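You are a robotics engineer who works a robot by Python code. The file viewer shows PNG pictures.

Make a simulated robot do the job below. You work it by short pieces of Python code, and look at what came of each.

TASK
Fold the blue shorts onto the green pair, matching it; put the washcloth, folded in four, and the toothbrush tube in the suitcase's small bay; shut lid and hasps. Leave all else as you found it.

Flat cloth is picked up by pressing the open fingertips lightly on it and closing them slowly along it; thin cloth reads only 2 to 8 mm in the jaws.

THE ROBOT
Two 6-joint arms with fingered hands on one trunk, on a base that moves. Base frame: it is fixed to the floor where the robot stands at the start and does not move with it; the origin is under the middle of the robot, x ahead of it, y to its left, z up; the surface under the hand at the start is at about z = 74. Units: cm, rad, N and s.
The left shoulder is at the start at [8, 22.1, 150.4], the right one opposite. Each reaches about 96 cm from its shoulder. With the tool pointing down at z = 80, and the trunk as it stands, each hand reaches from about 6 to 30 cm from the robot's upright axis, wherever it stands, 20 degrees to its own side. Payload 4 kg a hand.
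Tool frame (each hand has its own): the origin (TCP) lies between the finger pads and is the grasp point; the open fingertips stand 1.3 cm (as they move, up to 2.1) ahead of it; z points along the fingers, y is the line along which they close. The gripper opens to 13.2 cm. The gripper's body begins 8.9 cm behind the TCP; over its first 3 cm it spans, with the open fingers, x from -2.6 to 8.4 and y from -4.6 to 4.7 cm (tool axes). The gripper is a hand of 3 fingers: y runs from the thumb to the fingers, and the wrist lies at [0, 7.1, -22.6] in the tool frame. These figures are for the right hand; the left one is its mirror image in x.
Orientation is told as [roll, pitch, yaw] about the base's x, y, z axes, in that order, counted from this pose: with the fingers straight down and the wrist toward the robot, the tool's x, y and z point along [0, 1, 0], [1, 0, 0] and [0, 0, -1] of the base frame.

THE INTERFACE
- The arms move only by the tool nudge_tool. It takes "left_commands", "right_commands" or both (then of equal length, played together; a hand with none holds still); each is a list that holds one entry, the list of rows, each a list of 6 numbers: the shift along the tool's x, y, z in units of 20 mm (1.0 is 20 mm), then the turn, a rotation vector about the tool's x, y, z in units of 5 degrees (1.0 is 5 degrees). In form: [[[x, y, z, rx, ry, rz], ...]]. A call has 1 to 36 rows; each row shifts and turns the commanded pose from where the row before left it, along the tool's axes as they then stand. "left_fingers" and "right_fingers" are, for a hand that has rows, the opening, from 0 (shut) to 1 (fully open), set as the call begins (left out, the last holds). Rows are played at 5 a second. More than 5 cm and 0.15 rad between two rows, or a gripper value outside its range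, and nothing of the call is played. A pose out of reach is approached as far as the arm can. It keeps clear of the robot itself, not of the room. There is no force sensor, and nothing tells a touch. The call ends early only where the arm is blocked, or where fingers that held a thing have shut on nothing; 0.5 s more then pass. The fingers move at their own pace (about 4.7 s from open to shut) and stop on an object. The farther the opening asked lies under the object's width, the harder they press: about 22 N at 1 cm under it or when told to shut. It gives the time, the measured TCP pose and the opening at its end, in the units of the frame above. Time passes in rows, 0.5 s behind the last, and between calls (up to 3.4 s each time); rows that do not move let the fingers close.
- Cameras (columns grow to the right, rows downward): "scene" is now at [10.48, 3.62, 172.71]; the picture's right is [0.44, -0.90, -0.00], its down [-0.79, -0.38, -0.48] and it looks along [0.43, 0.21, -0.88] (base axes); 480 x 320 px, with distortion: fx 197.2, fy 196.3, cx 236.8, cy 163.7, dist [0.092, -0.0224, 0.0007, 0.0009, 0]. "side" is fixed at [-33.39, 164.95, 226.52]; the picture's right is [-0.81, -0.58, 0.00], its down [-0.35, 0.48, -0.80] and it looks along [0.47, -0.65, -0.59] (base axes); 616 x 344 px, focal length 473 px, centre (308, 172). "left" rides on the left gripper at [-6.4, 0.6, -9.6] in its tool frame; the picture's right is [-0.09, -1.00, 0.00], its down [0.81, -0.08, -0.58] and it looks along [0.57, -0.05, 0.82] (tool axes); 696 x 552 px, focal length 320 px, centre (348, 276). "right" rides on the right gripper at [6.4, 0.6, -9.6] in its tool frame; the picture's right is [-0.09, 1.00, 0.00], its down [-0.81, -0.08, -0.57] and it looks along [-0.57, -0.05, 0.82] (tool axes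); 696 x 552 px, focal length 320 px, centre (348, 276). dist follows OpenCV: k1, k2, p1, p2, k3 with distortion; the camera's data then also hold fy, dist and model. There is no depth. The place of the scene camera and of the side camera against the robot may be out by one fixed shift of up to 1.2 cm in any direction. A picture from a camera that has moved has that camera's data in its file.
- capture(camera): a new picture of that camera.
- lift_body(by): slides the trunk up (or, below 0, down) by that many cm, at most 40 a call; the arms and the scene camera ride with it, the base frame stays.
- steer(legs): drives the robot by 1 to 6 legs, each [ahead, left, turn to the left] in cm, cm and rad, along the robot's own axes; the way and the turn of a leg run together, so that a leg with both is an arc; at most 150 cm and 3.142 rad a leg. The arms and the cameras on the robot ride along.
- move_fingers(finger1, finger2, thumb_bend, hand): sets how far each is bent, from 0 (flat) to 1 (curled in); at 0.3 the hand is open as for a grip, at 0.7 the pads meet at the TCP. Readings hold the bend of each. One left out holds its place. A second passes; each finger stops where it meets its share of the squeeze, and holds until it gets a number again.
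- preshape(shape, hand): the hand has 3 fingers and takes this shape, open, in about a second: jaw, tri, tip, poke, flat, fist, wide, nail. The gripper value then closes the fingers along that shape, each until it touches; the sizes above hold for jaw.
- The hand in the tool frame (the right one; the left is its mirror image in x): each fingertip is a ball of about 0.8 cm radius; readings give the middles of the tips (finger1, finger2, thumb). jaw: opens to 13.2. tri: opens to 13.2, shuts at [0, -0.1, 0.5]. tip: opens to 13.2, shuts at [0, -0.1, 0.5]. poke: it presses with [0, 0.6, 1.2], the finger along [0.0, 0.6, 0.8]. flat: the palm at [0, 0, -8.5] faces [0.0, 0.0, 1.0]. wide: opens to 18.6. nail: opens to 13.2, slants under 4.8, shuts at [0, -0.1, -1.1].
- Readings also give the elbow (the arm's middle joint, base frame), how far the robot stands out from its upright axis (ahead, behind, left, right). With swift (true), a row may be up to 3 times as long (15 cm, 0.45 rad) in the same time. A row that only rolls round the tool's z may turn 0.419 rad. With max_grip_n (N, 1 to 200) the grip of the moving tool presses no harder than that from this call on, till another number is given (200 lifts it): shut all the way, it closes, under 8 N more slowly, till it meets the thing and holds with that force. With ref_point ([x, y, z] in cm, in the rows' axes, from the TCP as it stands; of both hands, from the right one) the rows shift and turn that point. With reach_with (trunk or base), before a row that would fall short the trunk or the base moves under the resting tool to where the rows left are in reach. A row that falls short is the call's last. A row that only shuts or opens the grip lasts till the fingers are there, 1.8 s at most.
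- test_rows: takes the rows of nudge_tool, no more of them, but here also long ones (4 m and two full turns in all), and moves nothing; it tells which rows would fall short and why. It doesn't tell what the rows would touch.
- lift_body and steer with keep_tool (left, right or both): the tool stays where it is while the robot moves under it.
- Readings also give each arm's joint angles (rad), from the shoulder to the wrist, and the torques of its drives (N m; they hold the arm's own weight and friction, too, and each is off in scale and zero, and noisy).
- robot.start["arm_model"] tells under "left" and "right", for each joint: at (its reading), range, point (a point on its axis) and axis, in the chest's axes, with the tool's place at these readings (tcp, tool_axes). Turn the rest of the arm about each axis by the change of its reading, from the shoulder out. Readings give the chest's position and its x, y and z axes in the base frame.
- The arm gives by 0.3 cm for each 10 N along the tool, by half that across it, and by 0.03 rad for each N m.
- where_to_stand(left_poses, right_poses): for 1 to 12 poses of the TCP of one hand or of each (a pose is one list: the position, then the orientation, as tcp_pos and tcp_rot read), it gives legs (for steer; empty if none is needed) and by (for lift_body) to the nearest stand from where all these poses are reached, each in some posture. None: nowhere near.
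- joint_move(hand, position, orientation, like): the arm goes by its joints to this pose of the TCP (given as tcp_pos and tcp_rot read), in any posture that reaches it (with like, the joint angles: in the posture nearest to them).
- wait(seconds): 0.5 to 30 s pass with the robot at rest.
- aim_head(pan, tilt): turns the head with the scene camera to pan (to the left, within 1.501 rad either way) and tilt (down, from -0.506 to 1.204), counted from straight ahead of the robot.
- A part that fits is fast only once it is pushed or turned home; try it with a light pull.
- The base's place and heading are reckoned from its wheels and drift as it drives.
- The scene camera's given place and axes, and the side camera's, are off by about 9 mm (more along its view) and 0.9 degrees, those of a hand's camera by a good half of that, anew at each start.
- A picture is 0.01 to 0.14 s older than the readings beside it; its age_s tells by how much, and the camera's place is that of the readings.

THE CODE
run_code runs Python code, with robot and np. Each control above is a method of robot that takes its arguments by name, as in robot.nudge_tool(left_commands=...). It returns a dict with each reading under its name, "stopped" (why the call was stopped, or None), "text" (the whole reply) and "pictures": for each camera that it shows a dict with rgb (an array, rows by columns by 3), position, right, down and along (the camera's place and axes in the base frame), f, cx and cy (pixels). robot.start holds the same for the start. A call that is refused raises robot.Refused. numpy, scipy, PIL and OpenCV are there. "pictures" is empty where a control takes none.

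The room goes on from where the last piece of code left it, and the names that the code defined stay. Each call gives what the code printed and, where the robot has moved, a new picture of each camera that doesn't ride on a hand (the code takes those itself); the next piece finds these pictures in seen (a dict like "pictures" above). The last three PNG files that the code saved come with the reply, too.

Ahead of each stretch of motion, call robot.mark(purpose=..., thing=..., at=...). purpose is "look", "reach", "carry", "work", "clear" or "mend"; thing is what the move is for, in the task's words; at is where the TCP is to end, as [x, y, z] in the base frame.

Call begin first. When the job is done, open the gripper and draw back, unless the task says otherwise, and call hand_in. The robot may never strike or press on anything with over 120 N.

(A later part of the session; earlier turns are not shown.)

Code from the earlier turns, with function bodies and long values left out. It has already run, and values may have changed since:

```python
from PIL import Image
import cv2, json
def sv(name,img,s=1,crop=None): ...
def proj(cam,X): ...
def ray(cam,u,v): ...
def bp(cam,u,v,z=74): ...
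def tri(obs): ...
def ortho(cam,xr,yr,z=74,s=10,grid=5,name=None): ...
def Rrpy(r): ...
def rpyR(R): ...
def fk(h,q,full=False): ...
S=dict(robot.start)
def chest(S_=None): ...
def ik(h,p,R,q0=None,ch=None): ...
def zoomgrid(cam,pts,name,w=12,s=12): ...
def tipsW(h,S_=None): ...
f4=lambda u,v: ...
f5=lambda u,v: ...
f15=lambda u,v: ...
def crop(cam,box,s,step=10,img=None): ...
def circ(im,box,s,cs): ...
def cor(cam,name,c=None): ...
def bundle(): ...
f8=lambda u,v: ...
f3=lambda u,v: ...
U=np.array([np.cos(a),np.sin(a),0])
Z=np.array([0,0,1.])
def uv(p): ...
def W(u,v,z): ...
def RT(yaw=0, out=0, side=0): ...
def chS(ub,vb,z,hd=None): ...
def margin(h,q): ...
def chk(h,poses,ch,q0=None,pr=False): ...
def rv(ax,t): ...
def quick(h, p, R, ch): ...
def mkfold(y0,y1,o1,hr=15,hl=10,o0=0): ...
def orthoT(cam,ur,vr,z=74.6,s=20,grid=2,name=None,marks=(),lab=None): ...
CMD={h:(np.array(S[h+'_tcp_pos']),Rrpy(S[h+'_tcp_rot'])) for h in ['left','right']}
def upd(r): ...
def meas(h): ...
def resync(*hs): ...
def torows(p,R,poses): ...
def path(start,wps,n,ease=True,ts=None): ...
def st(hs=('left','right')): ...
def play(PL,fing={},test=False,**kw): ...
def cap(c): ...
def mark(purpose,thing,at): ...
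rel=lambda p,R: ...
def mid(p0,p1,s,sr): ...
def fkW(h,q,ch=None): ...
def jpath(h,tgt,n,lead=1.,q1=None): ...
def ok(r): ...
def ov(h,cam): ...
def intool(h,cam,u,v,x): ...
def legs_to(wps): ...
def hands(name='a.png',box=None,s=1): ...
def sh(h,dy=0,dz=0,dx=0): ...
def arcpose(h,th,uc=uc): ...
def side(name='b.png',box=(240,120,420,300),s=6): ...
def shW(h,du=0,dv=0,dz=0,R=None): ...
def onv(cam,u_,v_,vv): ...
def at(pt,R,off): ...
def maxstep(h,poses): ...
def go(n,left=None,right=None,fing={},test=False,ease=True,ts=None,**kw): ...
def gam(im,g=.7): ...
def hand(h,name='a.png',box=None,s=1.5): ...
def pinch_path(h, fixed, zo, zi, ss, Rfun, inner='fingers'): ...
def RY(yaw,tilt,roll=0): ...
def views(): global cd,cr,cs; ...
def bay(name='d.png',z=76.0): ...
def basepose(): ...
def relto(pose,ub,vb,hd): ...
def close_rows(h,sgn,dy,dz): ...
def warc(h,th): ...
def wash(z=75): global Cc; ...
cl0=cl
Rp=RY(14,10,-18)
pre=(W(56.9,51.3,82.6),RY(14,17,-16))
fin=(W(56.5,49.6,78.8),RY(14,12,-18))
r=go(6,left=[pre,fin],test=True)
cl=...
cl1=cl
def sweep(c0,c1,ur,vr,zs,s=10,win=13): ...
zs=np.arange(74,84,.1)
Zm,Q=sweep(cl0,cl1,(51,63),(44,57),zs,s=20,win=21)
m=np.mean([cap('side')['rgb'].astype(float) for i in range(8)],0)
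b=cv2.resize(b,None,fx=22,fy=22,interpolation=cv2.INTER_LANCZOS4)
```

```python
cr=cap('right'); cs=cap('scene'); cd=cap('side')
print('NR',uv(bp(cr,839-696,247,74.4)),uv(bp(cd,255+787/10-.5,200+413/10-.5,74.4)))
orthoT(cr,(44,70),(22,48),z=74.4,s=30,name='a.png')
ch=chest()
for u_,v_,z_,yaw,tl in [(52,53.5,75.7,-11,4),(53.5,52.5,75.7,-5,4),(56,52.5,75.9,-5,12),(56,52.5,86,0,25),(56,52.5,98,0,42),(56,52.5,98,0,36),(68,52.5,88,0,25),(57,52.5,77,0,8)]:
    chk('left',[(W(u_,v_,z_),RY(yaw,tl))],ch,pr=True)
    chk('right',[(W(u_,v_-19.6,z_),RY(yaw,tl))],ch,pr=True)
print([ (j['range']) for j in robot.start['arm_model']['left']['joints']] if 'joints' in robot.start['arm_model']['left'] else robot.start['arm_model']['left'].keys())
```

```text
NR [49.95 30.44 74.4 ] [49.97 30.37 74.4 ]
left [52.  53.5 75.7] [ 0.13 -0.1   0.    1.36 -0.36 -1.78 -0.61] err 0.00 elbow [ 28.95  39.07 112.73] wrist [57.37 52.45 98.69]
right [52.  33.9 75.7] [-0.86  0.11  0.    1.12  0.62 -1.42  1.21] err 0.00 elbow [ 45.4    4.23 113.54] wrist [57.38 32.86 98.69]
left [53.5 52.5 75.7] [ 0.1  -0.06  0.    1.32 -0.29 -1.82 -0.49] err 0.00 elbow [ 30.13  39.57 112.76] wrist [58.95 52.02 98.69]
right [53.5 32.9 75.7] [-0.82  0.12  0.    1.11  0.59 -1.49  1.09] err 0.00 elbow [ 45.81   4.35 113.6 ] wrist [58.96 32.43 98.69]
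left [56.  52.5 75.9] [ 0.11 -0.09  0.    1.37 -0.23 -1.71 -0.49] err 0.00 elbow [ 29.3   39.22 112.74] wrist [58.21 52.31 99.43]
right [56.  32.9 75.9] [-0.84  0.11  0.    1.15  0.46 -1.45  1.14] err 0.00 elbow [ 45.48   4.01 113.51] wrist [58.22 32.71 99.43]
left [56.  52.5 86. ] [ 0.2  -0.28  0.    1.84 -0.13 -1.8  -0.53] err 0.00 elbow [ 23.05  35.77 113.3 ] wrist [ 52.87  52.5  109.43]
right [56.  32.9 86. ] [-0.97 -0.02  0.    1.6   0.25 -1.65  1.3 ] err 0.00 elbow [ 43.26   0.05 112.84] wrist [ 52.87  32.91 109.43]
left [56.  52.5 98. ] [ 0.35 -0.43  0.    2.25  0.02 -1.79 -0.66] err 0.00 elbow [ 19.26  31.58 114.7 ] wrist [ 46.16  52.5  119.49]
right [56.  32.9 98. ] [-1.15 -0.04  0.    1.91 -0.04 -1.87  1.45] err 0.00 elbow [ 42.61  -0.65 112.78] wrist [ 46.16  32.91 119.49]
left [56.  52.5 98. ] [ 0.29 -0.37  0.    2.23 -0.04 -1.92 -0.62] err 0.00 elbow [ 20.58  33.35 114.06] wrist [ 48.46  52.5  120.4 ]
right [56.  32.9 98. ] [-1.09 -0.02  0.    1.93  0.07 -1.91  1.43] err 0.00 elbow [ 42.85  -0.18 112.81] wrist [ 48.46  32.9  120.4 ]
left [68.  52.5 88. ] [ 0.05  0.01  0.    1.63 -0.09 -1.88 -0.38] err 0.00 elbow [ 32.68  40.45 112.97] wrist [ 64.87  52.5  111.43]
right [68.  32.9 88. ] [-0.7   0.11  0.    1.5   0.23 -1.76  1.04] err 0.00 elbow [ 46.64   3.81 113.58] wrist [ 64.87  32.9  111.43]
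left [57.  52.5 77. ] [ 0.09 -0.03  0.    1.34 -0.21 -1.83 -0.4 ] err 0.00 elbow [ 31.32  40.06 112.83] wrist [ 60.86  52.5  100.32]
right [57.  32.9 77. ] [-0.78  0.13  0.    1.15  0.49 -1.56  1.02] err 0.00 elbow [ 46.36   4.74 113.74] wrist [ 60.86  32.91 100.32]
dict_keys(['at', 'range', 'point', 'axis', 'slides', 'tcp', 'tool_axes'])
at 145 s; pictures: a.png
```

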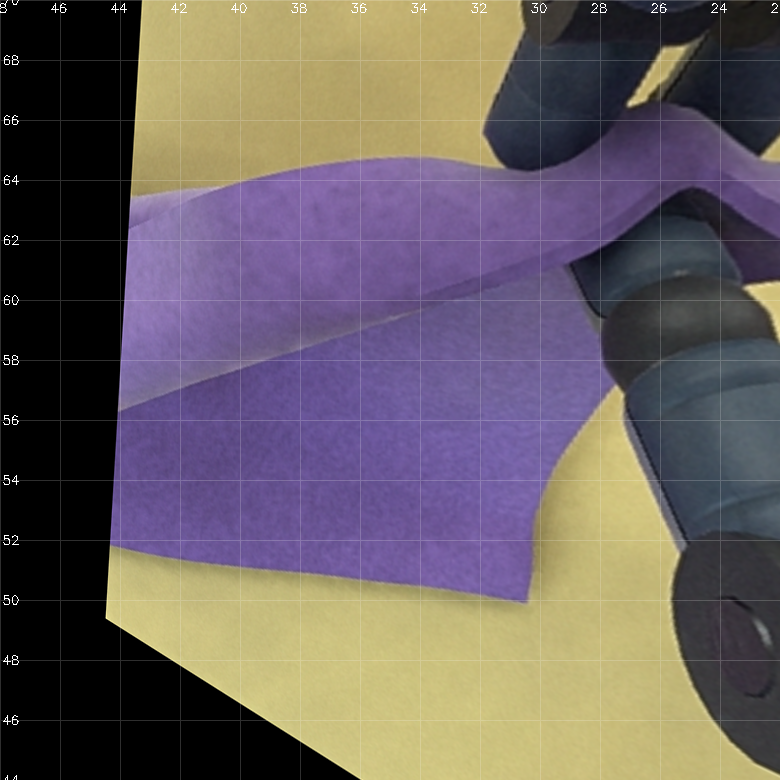

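```python
Rp=RY(-9,1.5)
pin=at(W(54.75,53.6,75.15),Rp,[0,2.85,.54]); print(uv(pin[0]))
wl=[(W(53.0,53.8,79.0),RY(-3,9,-5)),pin]
r=go(7,left=wl,test=True)
wr=[(W(68.5,34.5,83.5),RY(0,12)),(W(72.5,33.6,77.6),RY(0,6))]
r2=go(8,right=wr,test=True)
if ok(r) and ok(r2):
    mark('mend','washcloth',pin[0]); go(7,left=wl)
    cl=hand('left','a.png',s=1.4)
```

```text
[51.92 54.05 75.62]
every row is in reach
left fingertips at the last pose, as now bent (base frame): [[46.9, 59.3, 75.3], [47.0, 61.7, 75.3], [41.3, 60.6, 75.2]]
every row is in reach
right fingertips at the last pose, as now bent (base frame): [[67.6, 44.3, 77.2], [67.9, 42.0, 77.1], [66.3, 42.9, 77.2]]
left uvz [51.84 54.08 75.74] cmd err [-0.08  0.03  0.12] rot err [-0.11  0.13 -0.02] w 4.08 q [0.131, -0.077, 0.0, 1.333, -0.372, -1.82, -0.588] 
   tips [[54.45, 52.43, 75.31], [54.82, 54.85, 75.37], [49.03, 54.52, 75.25]] tq [-0.49, 5.11, -0.01, 7.47, -0.31, -0.38, -0.03]
base [25.54, 19.33, 0.448] chest z 150.39 t 147.2 stopped None
at 147 s; pictures: scene, side, a.png
```

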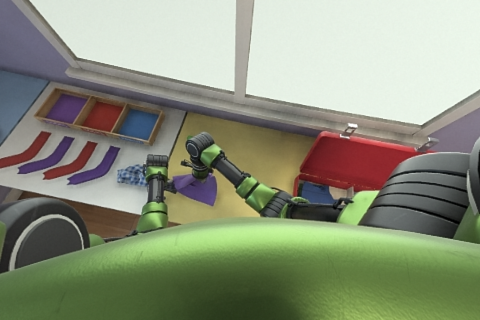

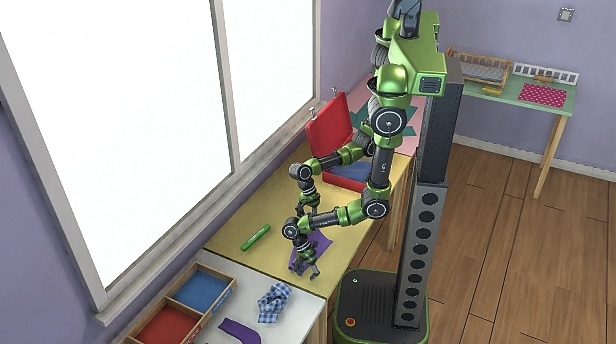

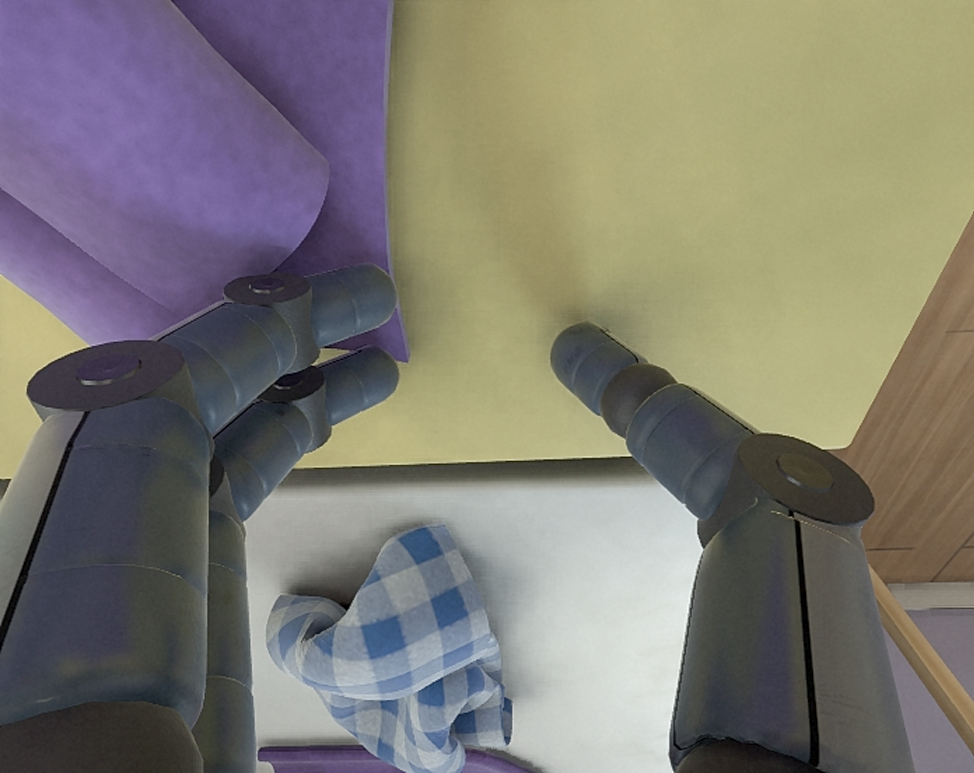

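```python
mark('mend','washcloth',wr[-1][0])
PR=path(CMD['right'],wr,9); PLf=[shW('left',0,0,-.15)]*9
r=play({'left':PLf,'right':PR},test=True)
if ok(r):
    play({'left':PLf,'right':PR})
    Cc=hands(); side('b.png',(255,190,375,295),10)
    cs=cap('scene'); orthoT(cs,(44,80),(24,62),z=74.6,s=24,name='c.png')
```

```text
every row is in reach
left fingertips at the last pose, as now bent (base frame): [[46.9, 59.3, 75.1], [47.0, 61.7, 75.1], [41.3, 60.6, 75.1]]
right fingertips at the last pose, as now bent (base frame): [[67.6, 44.3, 77.2], [67.9, 42.0, 77.1], [66.3, 42.9, 77.1]]
left uvz [51.83 54.03 75.64] cmd err [-0.1  -0.01  0.17] rot err [-0.12 -0.1  -0.02] w 4.0 q [0.133, -0.079, 0.0, 1.333, -0.37, -1.817, -0.588] 
   tips [[54.43, 52.38, 75.22], [54.74, 54.79, 75.16], [49.01, 54.47, 75.14]] tq [-0.44, 4.98, -0.15, 7.0, -0.16, -0.24, -0.02]
right uvz [72.4  33.64 77.62] cmd err [-0.1   0.04  0.02] rot err [0.21 0.13 0.  ] w 0.0 q [-0.501, 0.482, 0.0, 0.649, 0.421, -1.562, 0.712] 
   tips [[72.85, 34.81, 77.13], [72.92, 32.43, 76.99], [71.38, 33.66, 77.09]] tq [0.45, 18.08, -0.08, 5.55, 0.2, -0.21, -0.14]
base [25.54, 19.33, 0.448] chest z 150.38 t 149.6 stopped None
at 150 s; pictures: scene, side, a.png, b.png, c.png
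```

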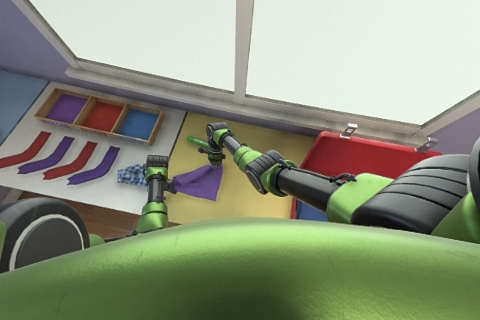

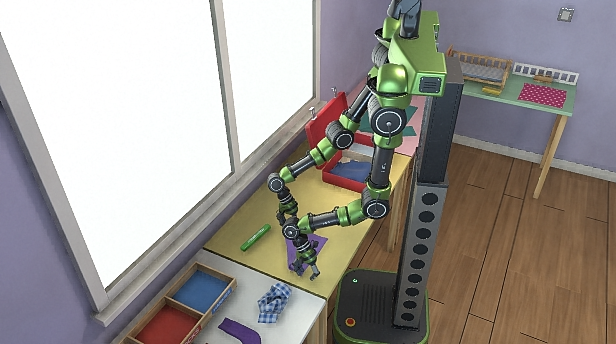

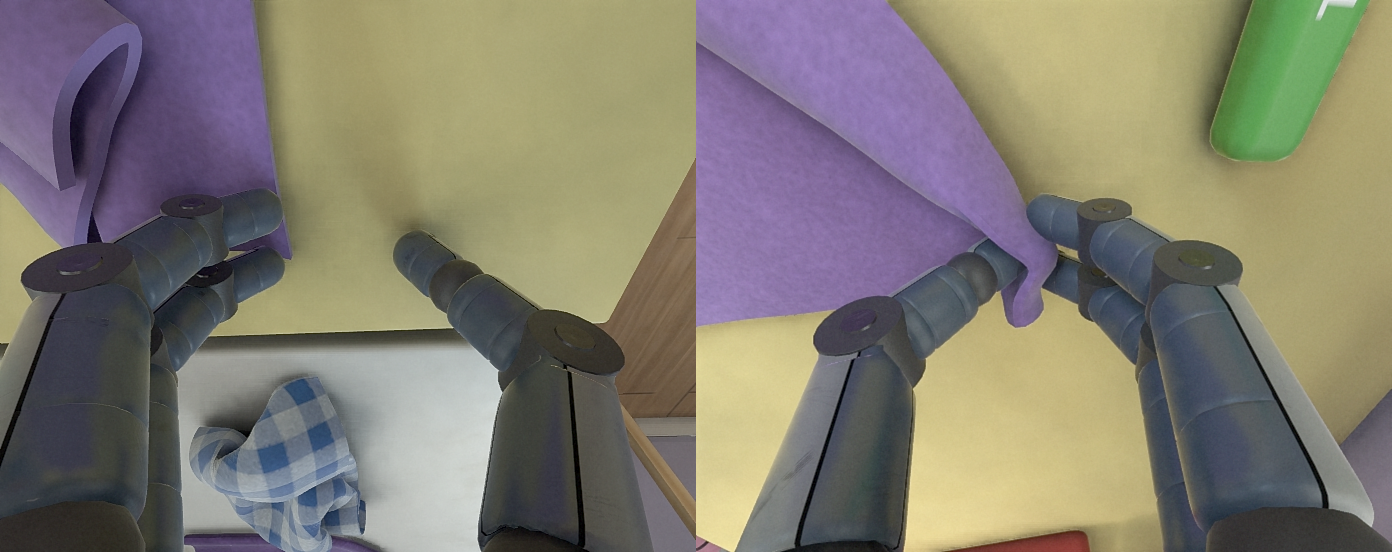

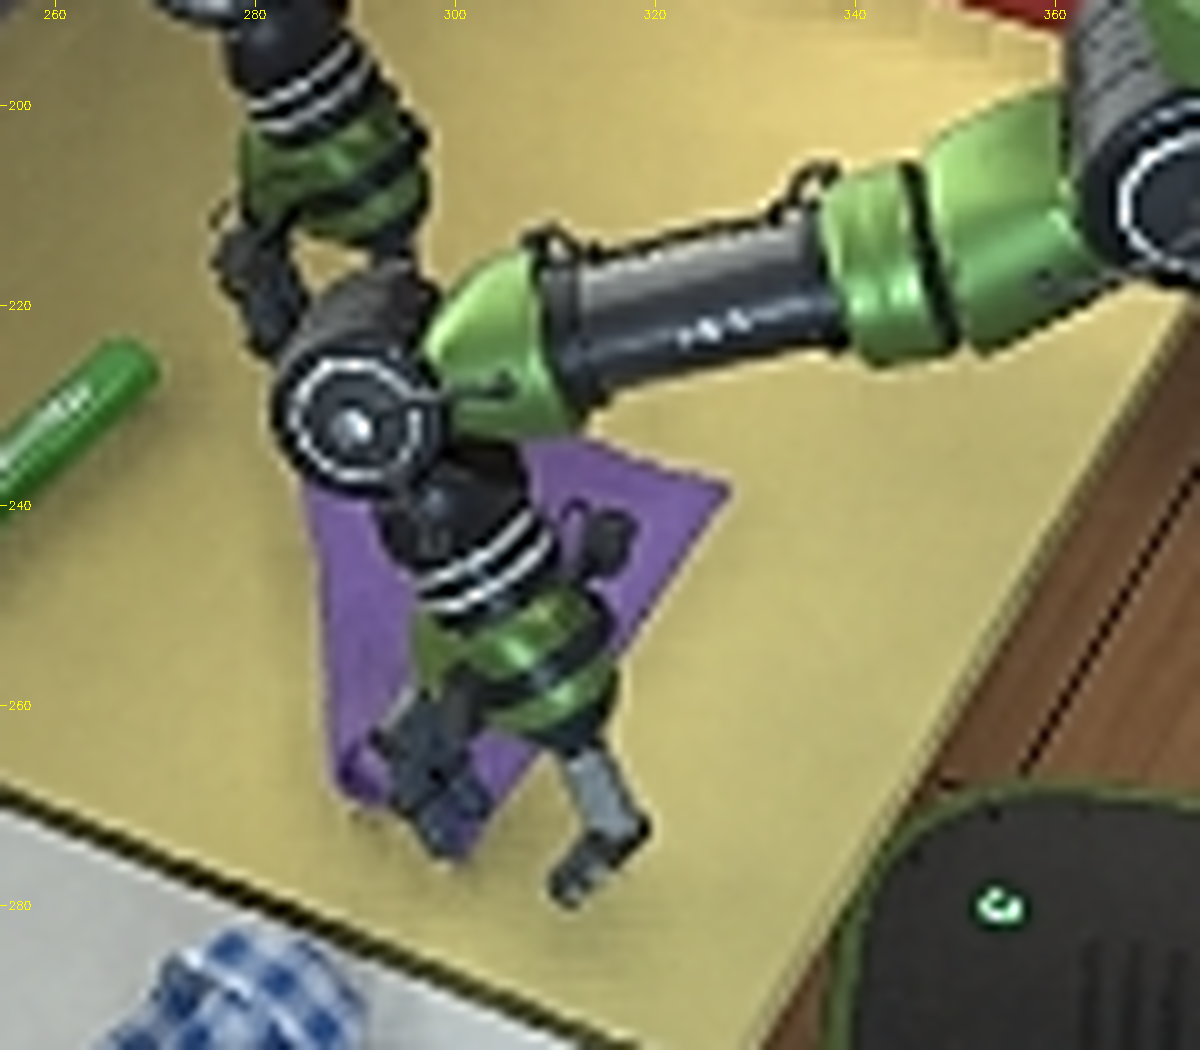

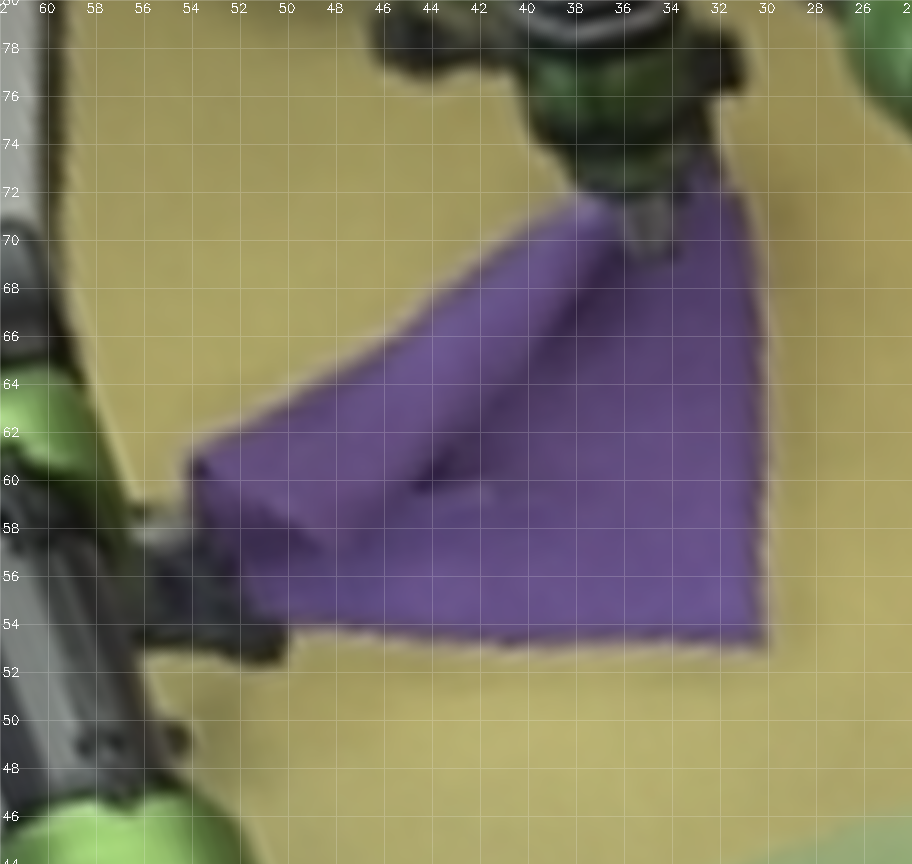

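```python
cl=Cc['left']; cd=cap('side')
for nm,px in dict(NL=(290,258),e1=(275,160),e2=(263,80),e3=(252,0),le=(240,244)).items(): print(nm,uv(bp(cl,*px,74.5)))
for z in (75.5,76,77,78): print(z,'nose',uv(bp(cl,135,30,z)),'corner',uv(bp(cl,62,188,z)),'L2',uv(bp(cl,90,225,z)))
print('NR',uv(bp(cd,255+731/10-.5,190+490/10-.5,74.4)))
cr=Cc['right']
for px in [(0,325),(130,312),(305,310)]: print(uv(bp(cr,*px,74.5)))
orthoT(cl,(48,66),(44,60),z=74.5,s=40,name='a.png',grid=1,marks=uv(tipsW('left')))
```

```text
NL [53.84 54.92 74.5 ]
e1 [53.68 51.07 74.5 ]
e2 [53.58 48.79 74.5 ]
e3 [53.47 47.01 74.5 ]
le [55.7  54.17 74.5 ]
75.5 nose [56.29 47.48 75.5 ] corner [60.5  51.26 75.5 ] L2 [60.29 52.59 75.5 ]
76 nose [56.01 47.52 76.  ] corner [60.01 51.11 76.  ] L2 [59.81 52.37 76.  ]
77 nose [55.46 47.6  77.  ] corner [59.04 50.81 77.  ] L2 [58.86 51.94 77.  ]
78 nose [54.91 47.68 78.  ] corner [58.07 50.51 78.  ] L2 [57.91 51.51 78.  ]
NR [52.83 30.21 74.4 ]
[55.62 30.09 74.5 ]
[61.7  29.83 74.5 ]
[70.17 28.44 74.5 ]
at 150 s; pictures: a.png
```

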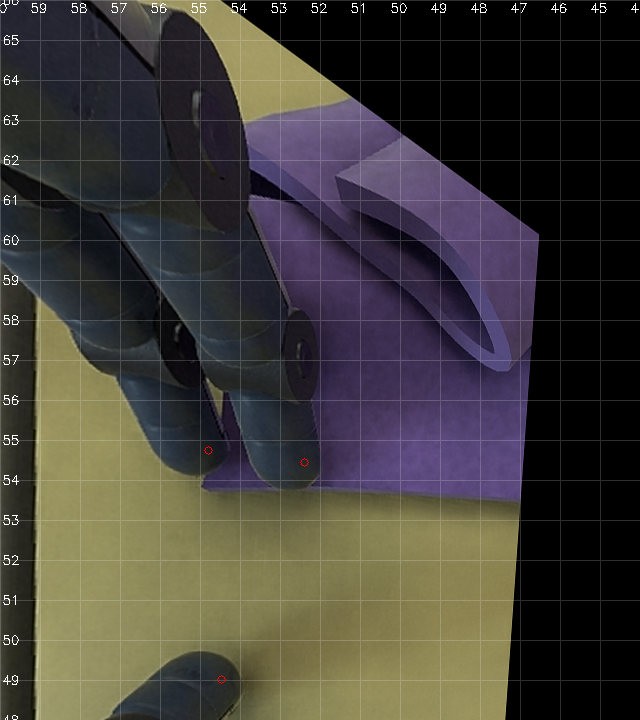

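```python
FL=W(57.45,52.2,0); FR=W(56.7,32.5,0)
RfL=lambda ph:RY(-2,ph); RfR=lambda ph:RY(-2,ph)
pL=pinch_path('left',FL,74.82,75.05,[5.7],RfL)[0]; pR=pinch_path('right',FR,74.85,75.1,[5.7],RfR)[0]
print(uv(pL[0]),uv(pR[0]))
up=lambda P_,d:(P_[0]+Z*d,P_[1])
hold=CMD['right']
PR=[hold,hold,up(hold,.3)]+path(up(hold,.3),[(W(72.0,33.4,81),RY(0,8)),(W(66.5,32.9,83),RY(-1,9)),(W(56.5,32.5,80),RY(-2,6)),up(pR,1.3)],14)
hl=CMD['left']
PLf=[hl]*9+path(hl,[(hl[0]+W(.3,-.2,1.0),RY(-7,2)),up(pL,1.1)],8)
r=play({'left':PLf,'right':PR},test=True)
if ok(r):
    mark('mend','washcloth',pR[0]); play({'left':PLf,'right':PR},fing={'right':4.0})
    Cc=hands(); side('b.png',(255,190,375,295),10)
    a_=orthoT(Cc['left'],(46,66),(44,60),z=74.5,s=36,grid=1,marks=uv(tipsW('left'))); b_=orthoT(Cc['right'],(46,66),(26,42),z=74.5,s=36,grid=1,marks=uv(tipsW('right')))
    Image.fromarray(gam(np.hstack([a_,b_]))).save('c.png')
```

```text
[54.57 52.3  75.4 ] [53.82 32.6  75.44]
every row is in reach
left fingertips at the last pose, as now bent (base frame): [[50.0, 58.2, 76.3], [49.7, 60.6, 76.2], [44.2, 58.9, 76.0]]
right fingertips at the last pose, as now bent (base frame): [[49.2, 40.8, 76.3], [49.4, 38.4, 76.2], [47.9, 39.5, 76.3]]
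left uvz [54.51 52.34 76.58] cmd err [-0.06  0.04  0.08] rot err [0.11 0.01 0.09] w 4.02 q [0.08, -0.054, 0.0, 1.346, -0.262, -1.868, -0.428] 
   tips [[57.32, 51.02, 76.26], [57.32, 53.45, 76.21], [51.69, 52.42, 75.98]] tq [-0.93, 5.33, -0.33, 8.14, -0.01, -0.55, 0.03]
right uvz [53.77 32.67 76.79] cmd err [-0.05  0.07  0.05] rot err [ 0.13 -0.19 -0.08] w 4.16 q [-0.819, 0.093, 0.0, 1.183, 0.571, -1.553, 1.073] 
   tips [[56.63, 33.74, 76.49], [56.53, 31.41, 76.46], [50.96, 32.69, 76.16]] tq [1.04, 10.31, 0.31, 5.55, 0.52, -0.24, -0.25]
base [25.54, 19.33, 0.448] chest z 150.38 t 154.1 stopped None
at 154 s; pictures: scene, side, a.png, b.png, c.png
```

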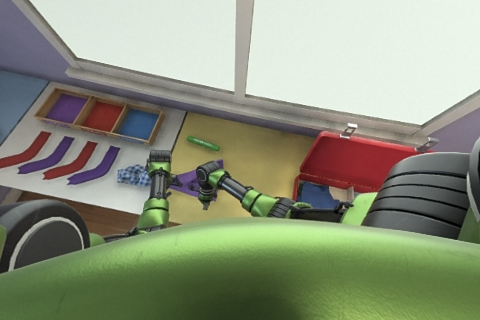

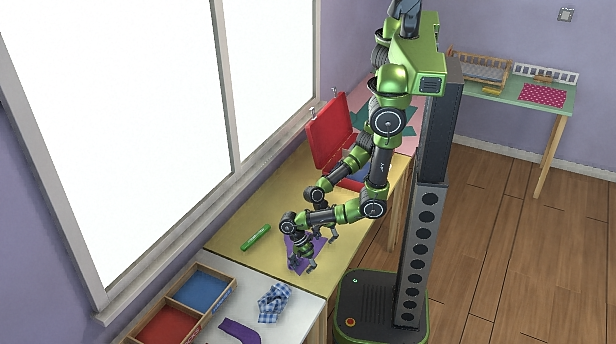

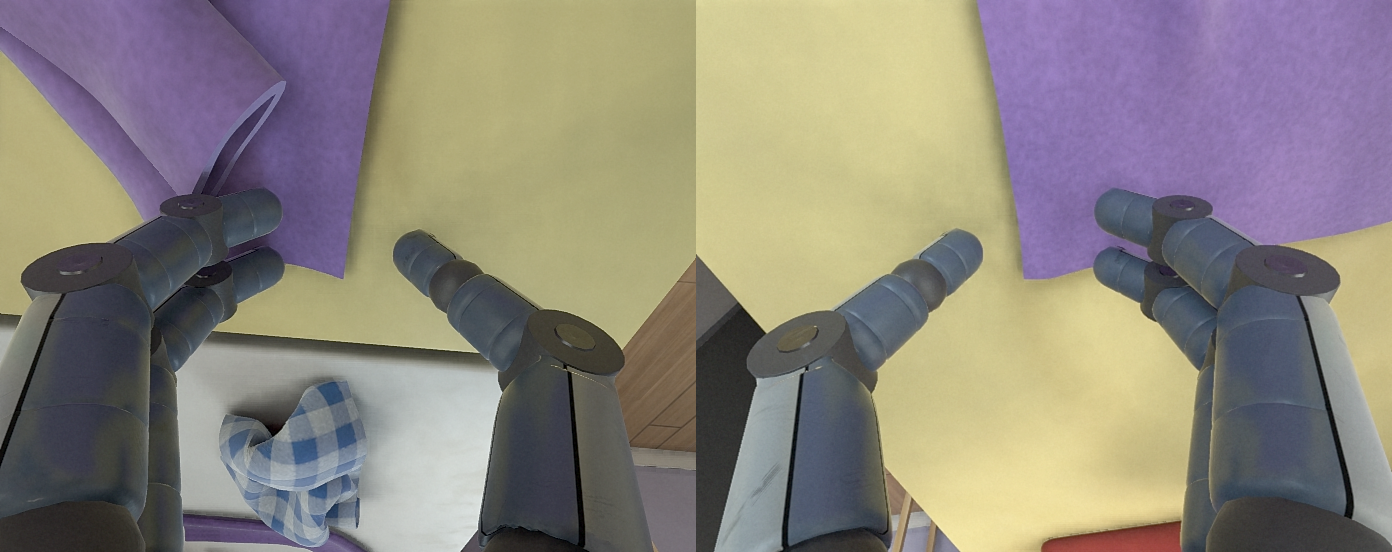

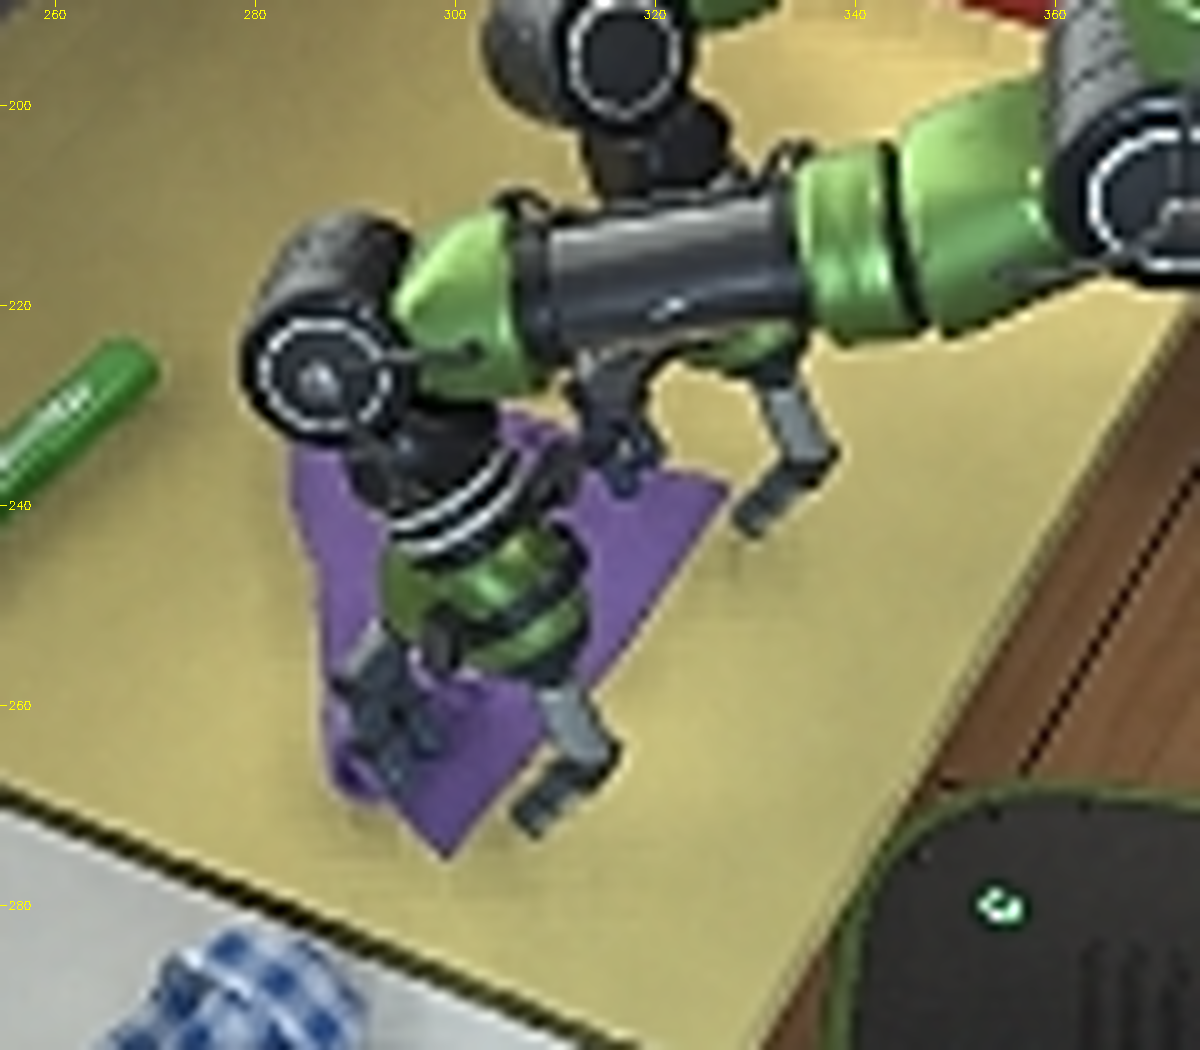

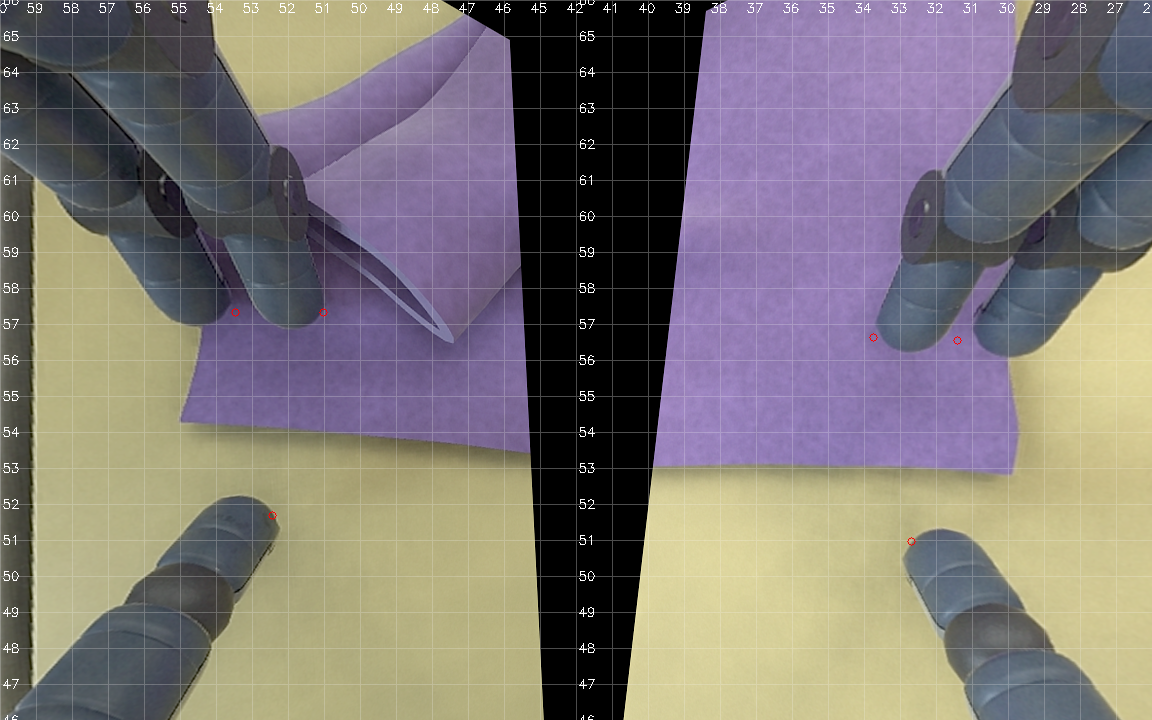

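```python
FL=W(57.75,52.15,0); FR=W(56.75,32.5,0)
ss=[5.7,5.15,4.6,4.05,3.5,2.95,2.4,2.0,2.0]
RfL=lambda ph:RY(-2,min(ph,11)); RfR=lambda ph:RY(-2,min(ph,11))
PLf=pinch_path('left',FL,74.84,75.07,ss,RfL); PR=pinch_path('right',FR,74.87,75.1,ss,RfR)
for p,R in PLf: print(uv(p),np.degrees(np.arcsin(R[:,2]@U)))
mark('reach','washcloth',PR[0][0])
go(3,left=[PLf[0]],right=[PR[0]])
r=play({'left':PLf[1:],'right':PR[1:]},test=True)
```

```text
[54.87 52.25 75.42] 3.719546138810968
[55.15 52.24 75.39] 4.1895646541920435
[55.42 52.23 75.37] 4.772374539015896
[55.69 52.22 75.34] 5.514202017758034
[55.96 52.21 75.28] 6.635915264512994
[56.24 52.2  75.23] 8.197460966372288
[56.51 52.19 75.17] 10.486095701014193
[56.71 52.19 75.18] 10.993215614200317
[56.71 52.19 75.18] 10.993215614200317
left uvz [54.84 52.25 75.6 ] cmd err [-0.04  0.    0.18] rot err [ 0.23 -0.04 -0.01] w 4.02 q [0.075, -0.033, 0.0, 1.292, -0.255, -1.836, -0.414] 
   tips [[57.64, 50.94, 75.28], [57.71, 53.38, 75.27], [52.01, 52.35, 74.99]] tq [-0.73, 5.53, -0.25, 6.2, 0.05, -0.13, 0.01]
right uvz [53.75 32.64 75.62] cmd err [-0.12  0.04  0.17] rot err [ 0.23 -0.04 -0.07] w 4.16 q [-0.815, 0.112, 0.0, 1.121, 0.574, -1.52, 1.047] 
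   tips [[56.61, 33.71, 75.31], [56.5, 31.38, 75.27], [50.93, 32.67, 75.0]] tq [0.84, 10.14, 0.4, 4.77, 0.13, -0.24, -0.16]
base [25.54, 19.33, 0.448] chest z 150.4 t 155.3 stopped None
every row is in reach
left fingertips at the last pose, as now bent (base frame): [[52.1, 58.4, 75.3], [51.9, 60.8, 75.3], [46.4, 59.0, 74.3]]
right fingertips at the last pose, as now bent (base frame): [[53.4, 41.2, 75.3], [53.7, 38.8, 75.3], [48.0, 39.5, 74.3]]
at 155 s; pictures: scene, side
```

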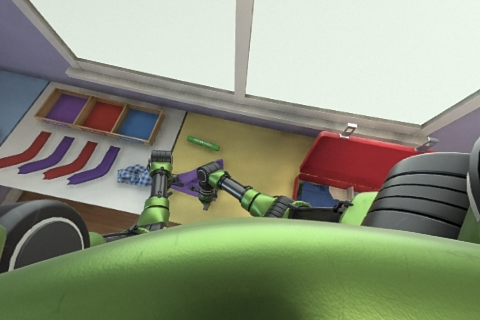

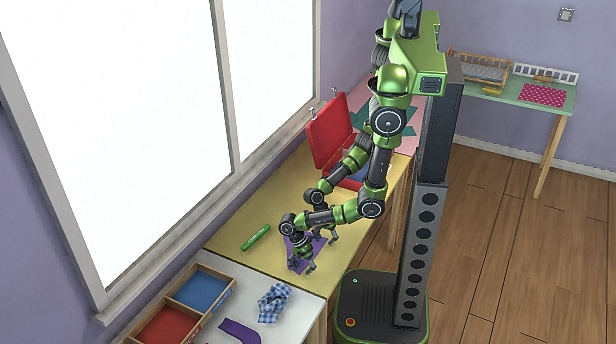

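```python
zz=[75.40,75.39,75.37,75.33,75.30,75.29,75.33,75.42]
PL2=[(np.r_[p[:2],z],R) for (p,R),z in zip(PLf[1:],zz)]; PR2=[(np.r_[p[:2],z+.03],R) for (p,R),z in zip(PR[1:],zz)]
play({'left':PL2,'right':PR2},fing={'left':0,'right':0})
print(S['left_fingertips'],S['right_fingertips'])
Cc=hands(box=(130,80,560,400),s=1.7)
```

```text
left uvz [56.63 52.19 75.71] cmd err [-0.08  0.01  0.29] rot err [ 0.17  0.02 -0.05] w 0.0 q [0.089, -0.068, 0.0, 1.347, -0.213, -1.74, -0.422] 
   tips [[57.22, 50.92, 75.29], [57.3, 53.35, 75.18], [55.74, 52.25, 75.1]] tq [-0.59, 5.19, -0.97, 6.18, 0.15, 0.39, 0.06]
right uvz [55.63 32.66 75.75] cmd err [-0.08  0.12  0.3 ] rot err [ 0.12 -0.1  -0.06] w 0.0 q [-0.841, 0.094, 0.0, 1.162, 0.468, -1.47, 1.091] 
   tips [[56.39, 33.84, 75.13], [56.31, 31.5, 75.38], [54.72, 32.79, 75.07]] tq [-0.15, 8.71, -0.32, 4.13, 0.33, -0.24, -0.13]
base [25.54, 19.33, 0.448] chest z 150.38 t 157.5 stopped None
[[-1.25, 0.54, 0.53], [1.18, 0.51, 0.64], [0.02, -1.0, 0.43]] [[1.2, 0.59, 0.75], [-1.14, 0.64, 0.5], [0.09, -1.03, 0.49]]
at 158 s; pictures: scene, side, a.png
```

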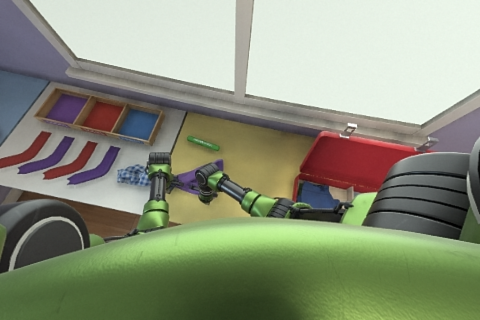

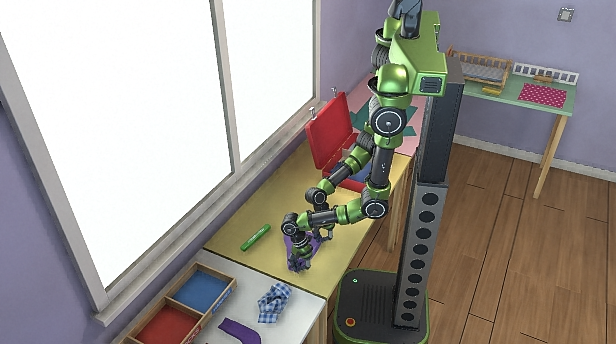

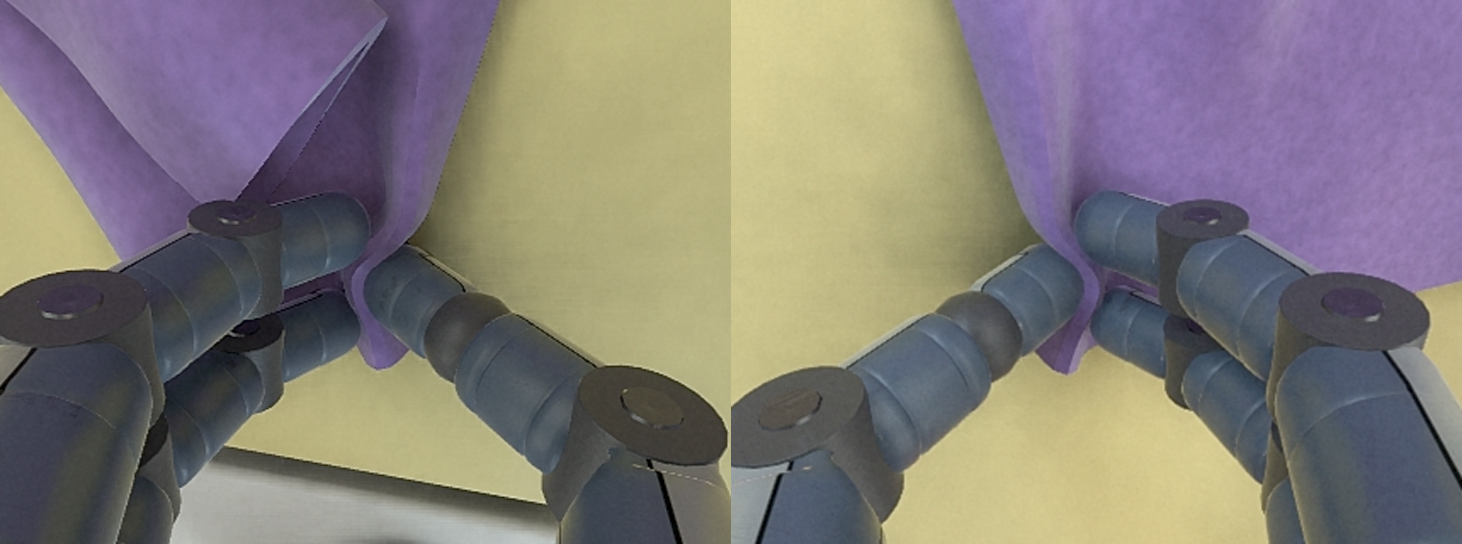

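```python
def two(u,z,tl,vc=42.4,sep=19.55,yaw=0): return (W(u,vc+sep/2,z),RY(yaw,tl)),(W(u,vc-sep/2,z),RY(yaw,tl))
wps=[two(57.5,81,15),two(58.5,90,27),two(57.5,100,41)]
wl=[w[0] for w in wps]; wr=[w[1] for w in wps]
r=go(14,left=wl,right=wr,test=True)
if ok(r):
    mark('work','washcloth',wr[-1][0]); go(14,left=wl,right=wr)
    Cc=hands(); side('b.png',(255,170,375,295),9)
```

```text
every row is in reach
left fingertips at the last pose, as now bent (base frame): [[50.9, 58.3, 99.9], [50.5, 60.7, 99.9], [49.5, 59.3, 99.1]]
right fingertips at the last pose, as now bent (base frame): [[53.0, 41.3, 99.8], [53.4, 39.0, 99.9], [52.0, 40.0, 99.1]]
left uvz [ 57.44  52.13 100.06] cmd err [-0.06 -0.04  0.06] rot err [ 0.16  0.11 -0.04] w 0.0 q [0.283, -0.387, 0.0, 2.29, 0.007, -1.887, -0.593] 
   tips [[58.2, 50.95, 99.93], [58.25, 53.31, 99.91], [57.07, 52.17, 99.18]] tq [-0.39, 1.49, -0.21, 8.92, -0.01, 0.39, 0.03]
right uvz [ 57.34  32.71 100.06] cmd err [-0.16  0.09  0.06] rot err [ 0.   -0.02  0.21] w 0.0 q [-1.11, -0.03, 0.0, 1.974, -0.019, -1.941, 1.414] 
   tips [[58.05, 33.92, 99.87], [58.16, 31.54, 99.9], [56.96, 32.69, 99.25]] tq [-0.33, 10.03, 0.4, 6.64, -0.35, -0.05, 0.01]
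base [25.54, 19.33, 0.448] chest z 150.38 t 161.2 stopped None
at 162 s; pictures: scene, side, a.png, b.png
```

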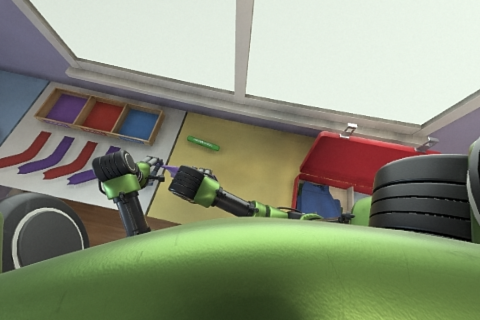

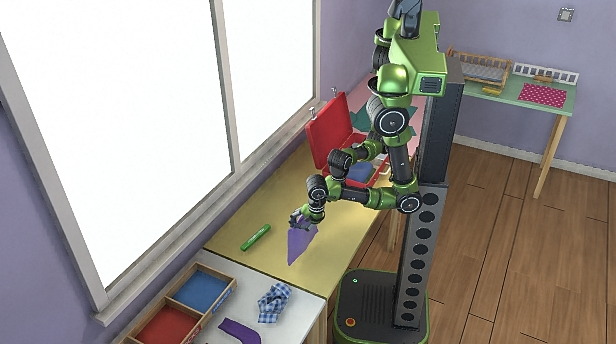

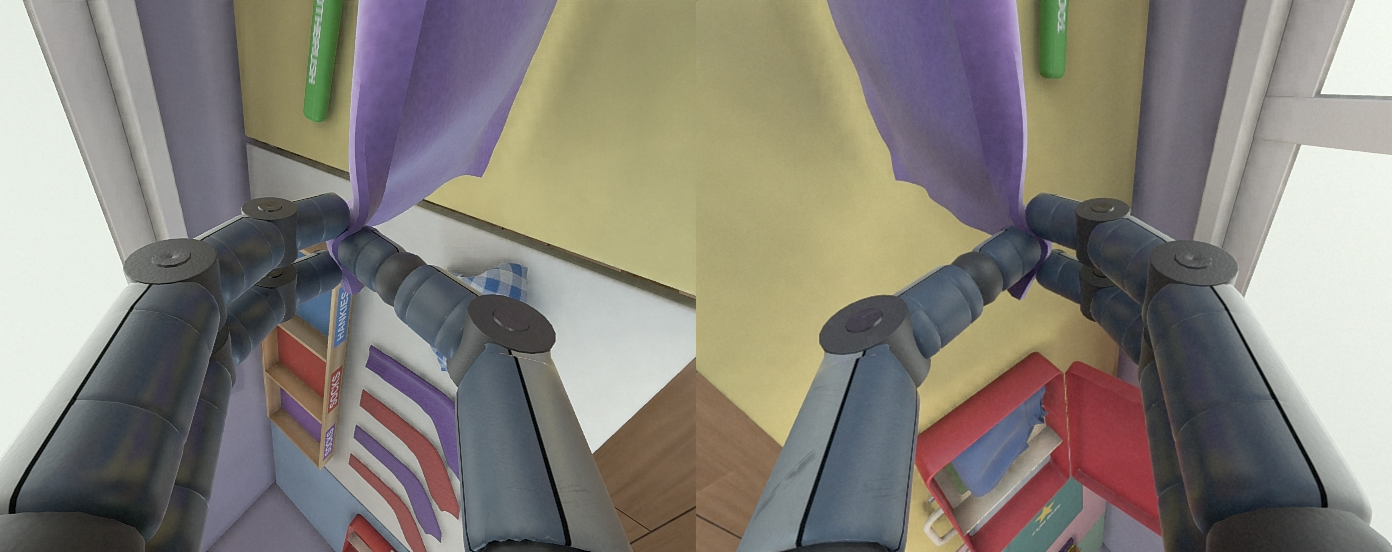

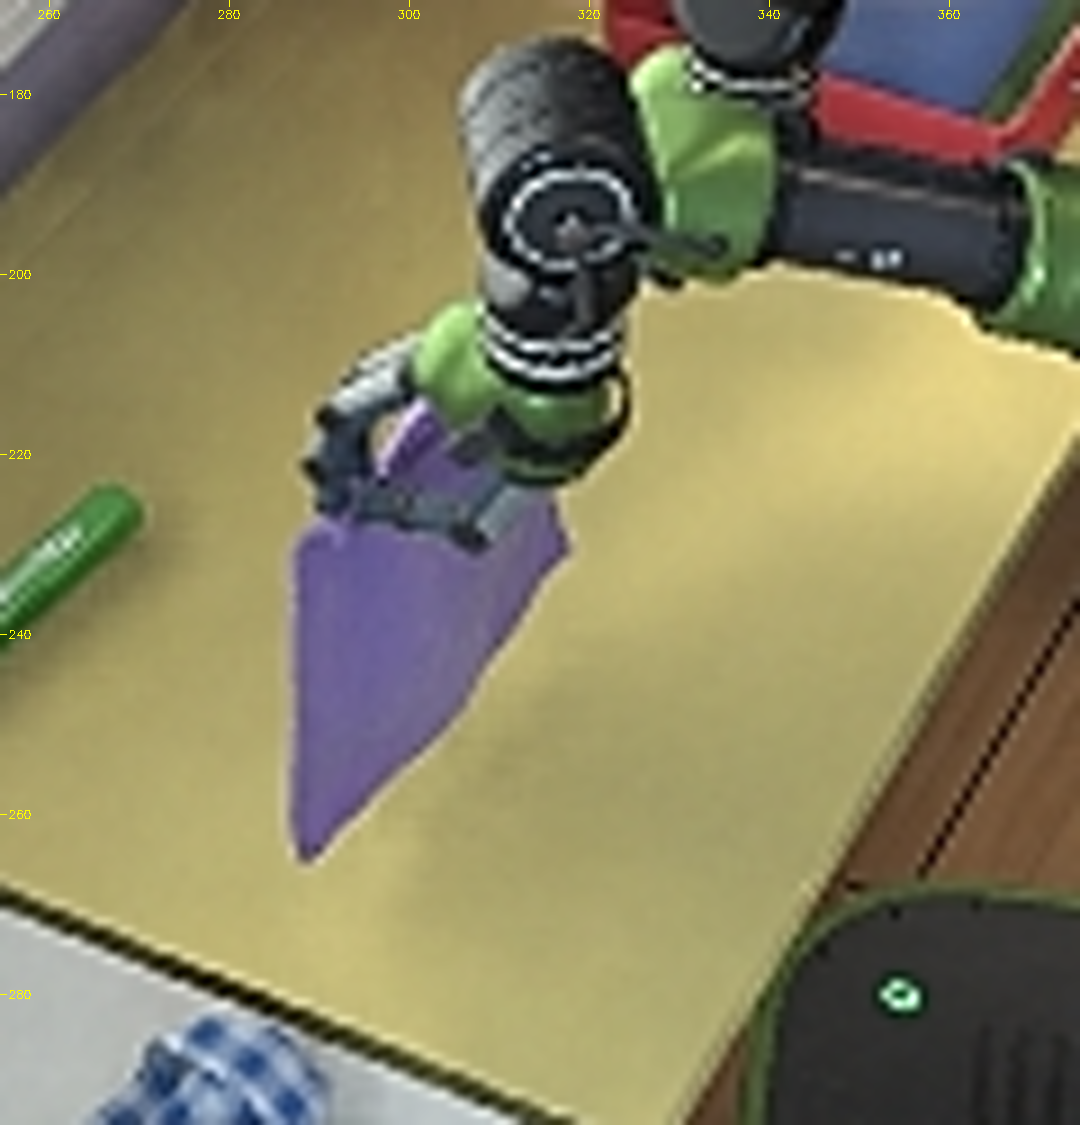

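```python
cd=cap('side'); cl=cap('left'); cr=cap('right')
X1,e=tri([(cd,255+306/9-.5,170+866/9-.5),(cl,482,177)]); print(uv(X1),e)
X2,e=tri([(cd,255+571/9-.5,170+550/9-.5),(cr,896-696,181)]); print(uv(X2),e)
a_=cv2.resize(np.ascontiguousarray(cl['rgb'][0:320,300:600]),None,fx=2.4,fy=2.4,interpolation=cv2.INTER_CUBIC)
b_=cv2.resize(np.ascontiguousarray(cr['rgb'][0:320,96:396]),None,fx=2.4,fy=2.4,interpolation=cv2.INTER_CUBIC)
Image.fromarray(gam(np.hstack([a_,b_]))).save('a.png')
for px in [(556,0),(520,80),(497,135)]: print(uv(bp(cl,*px,uv(X1)[2])))
for px in [(828-696,0),(865-696,90),(888-696,148)]: print(uv(bp(cr,*px,uv(X2)[2])))
```

```text
[59.61 54.5  77.39] [array([-0.8, -0.4]), array([4.2, 0.2])]
[58.88 29.42 76.21] [array([-1.6, -0.4]), array([-7. ,  4.1])]
[59.   42.42 77.39]
[59.55 47.05 77.39]
[59.88 51.03 77.39]
[59.4  42.45 76.21]
[59.72 36.96 76.21]
[59.91 32.47 76.21]
at 163 s; pictures: a.png
```

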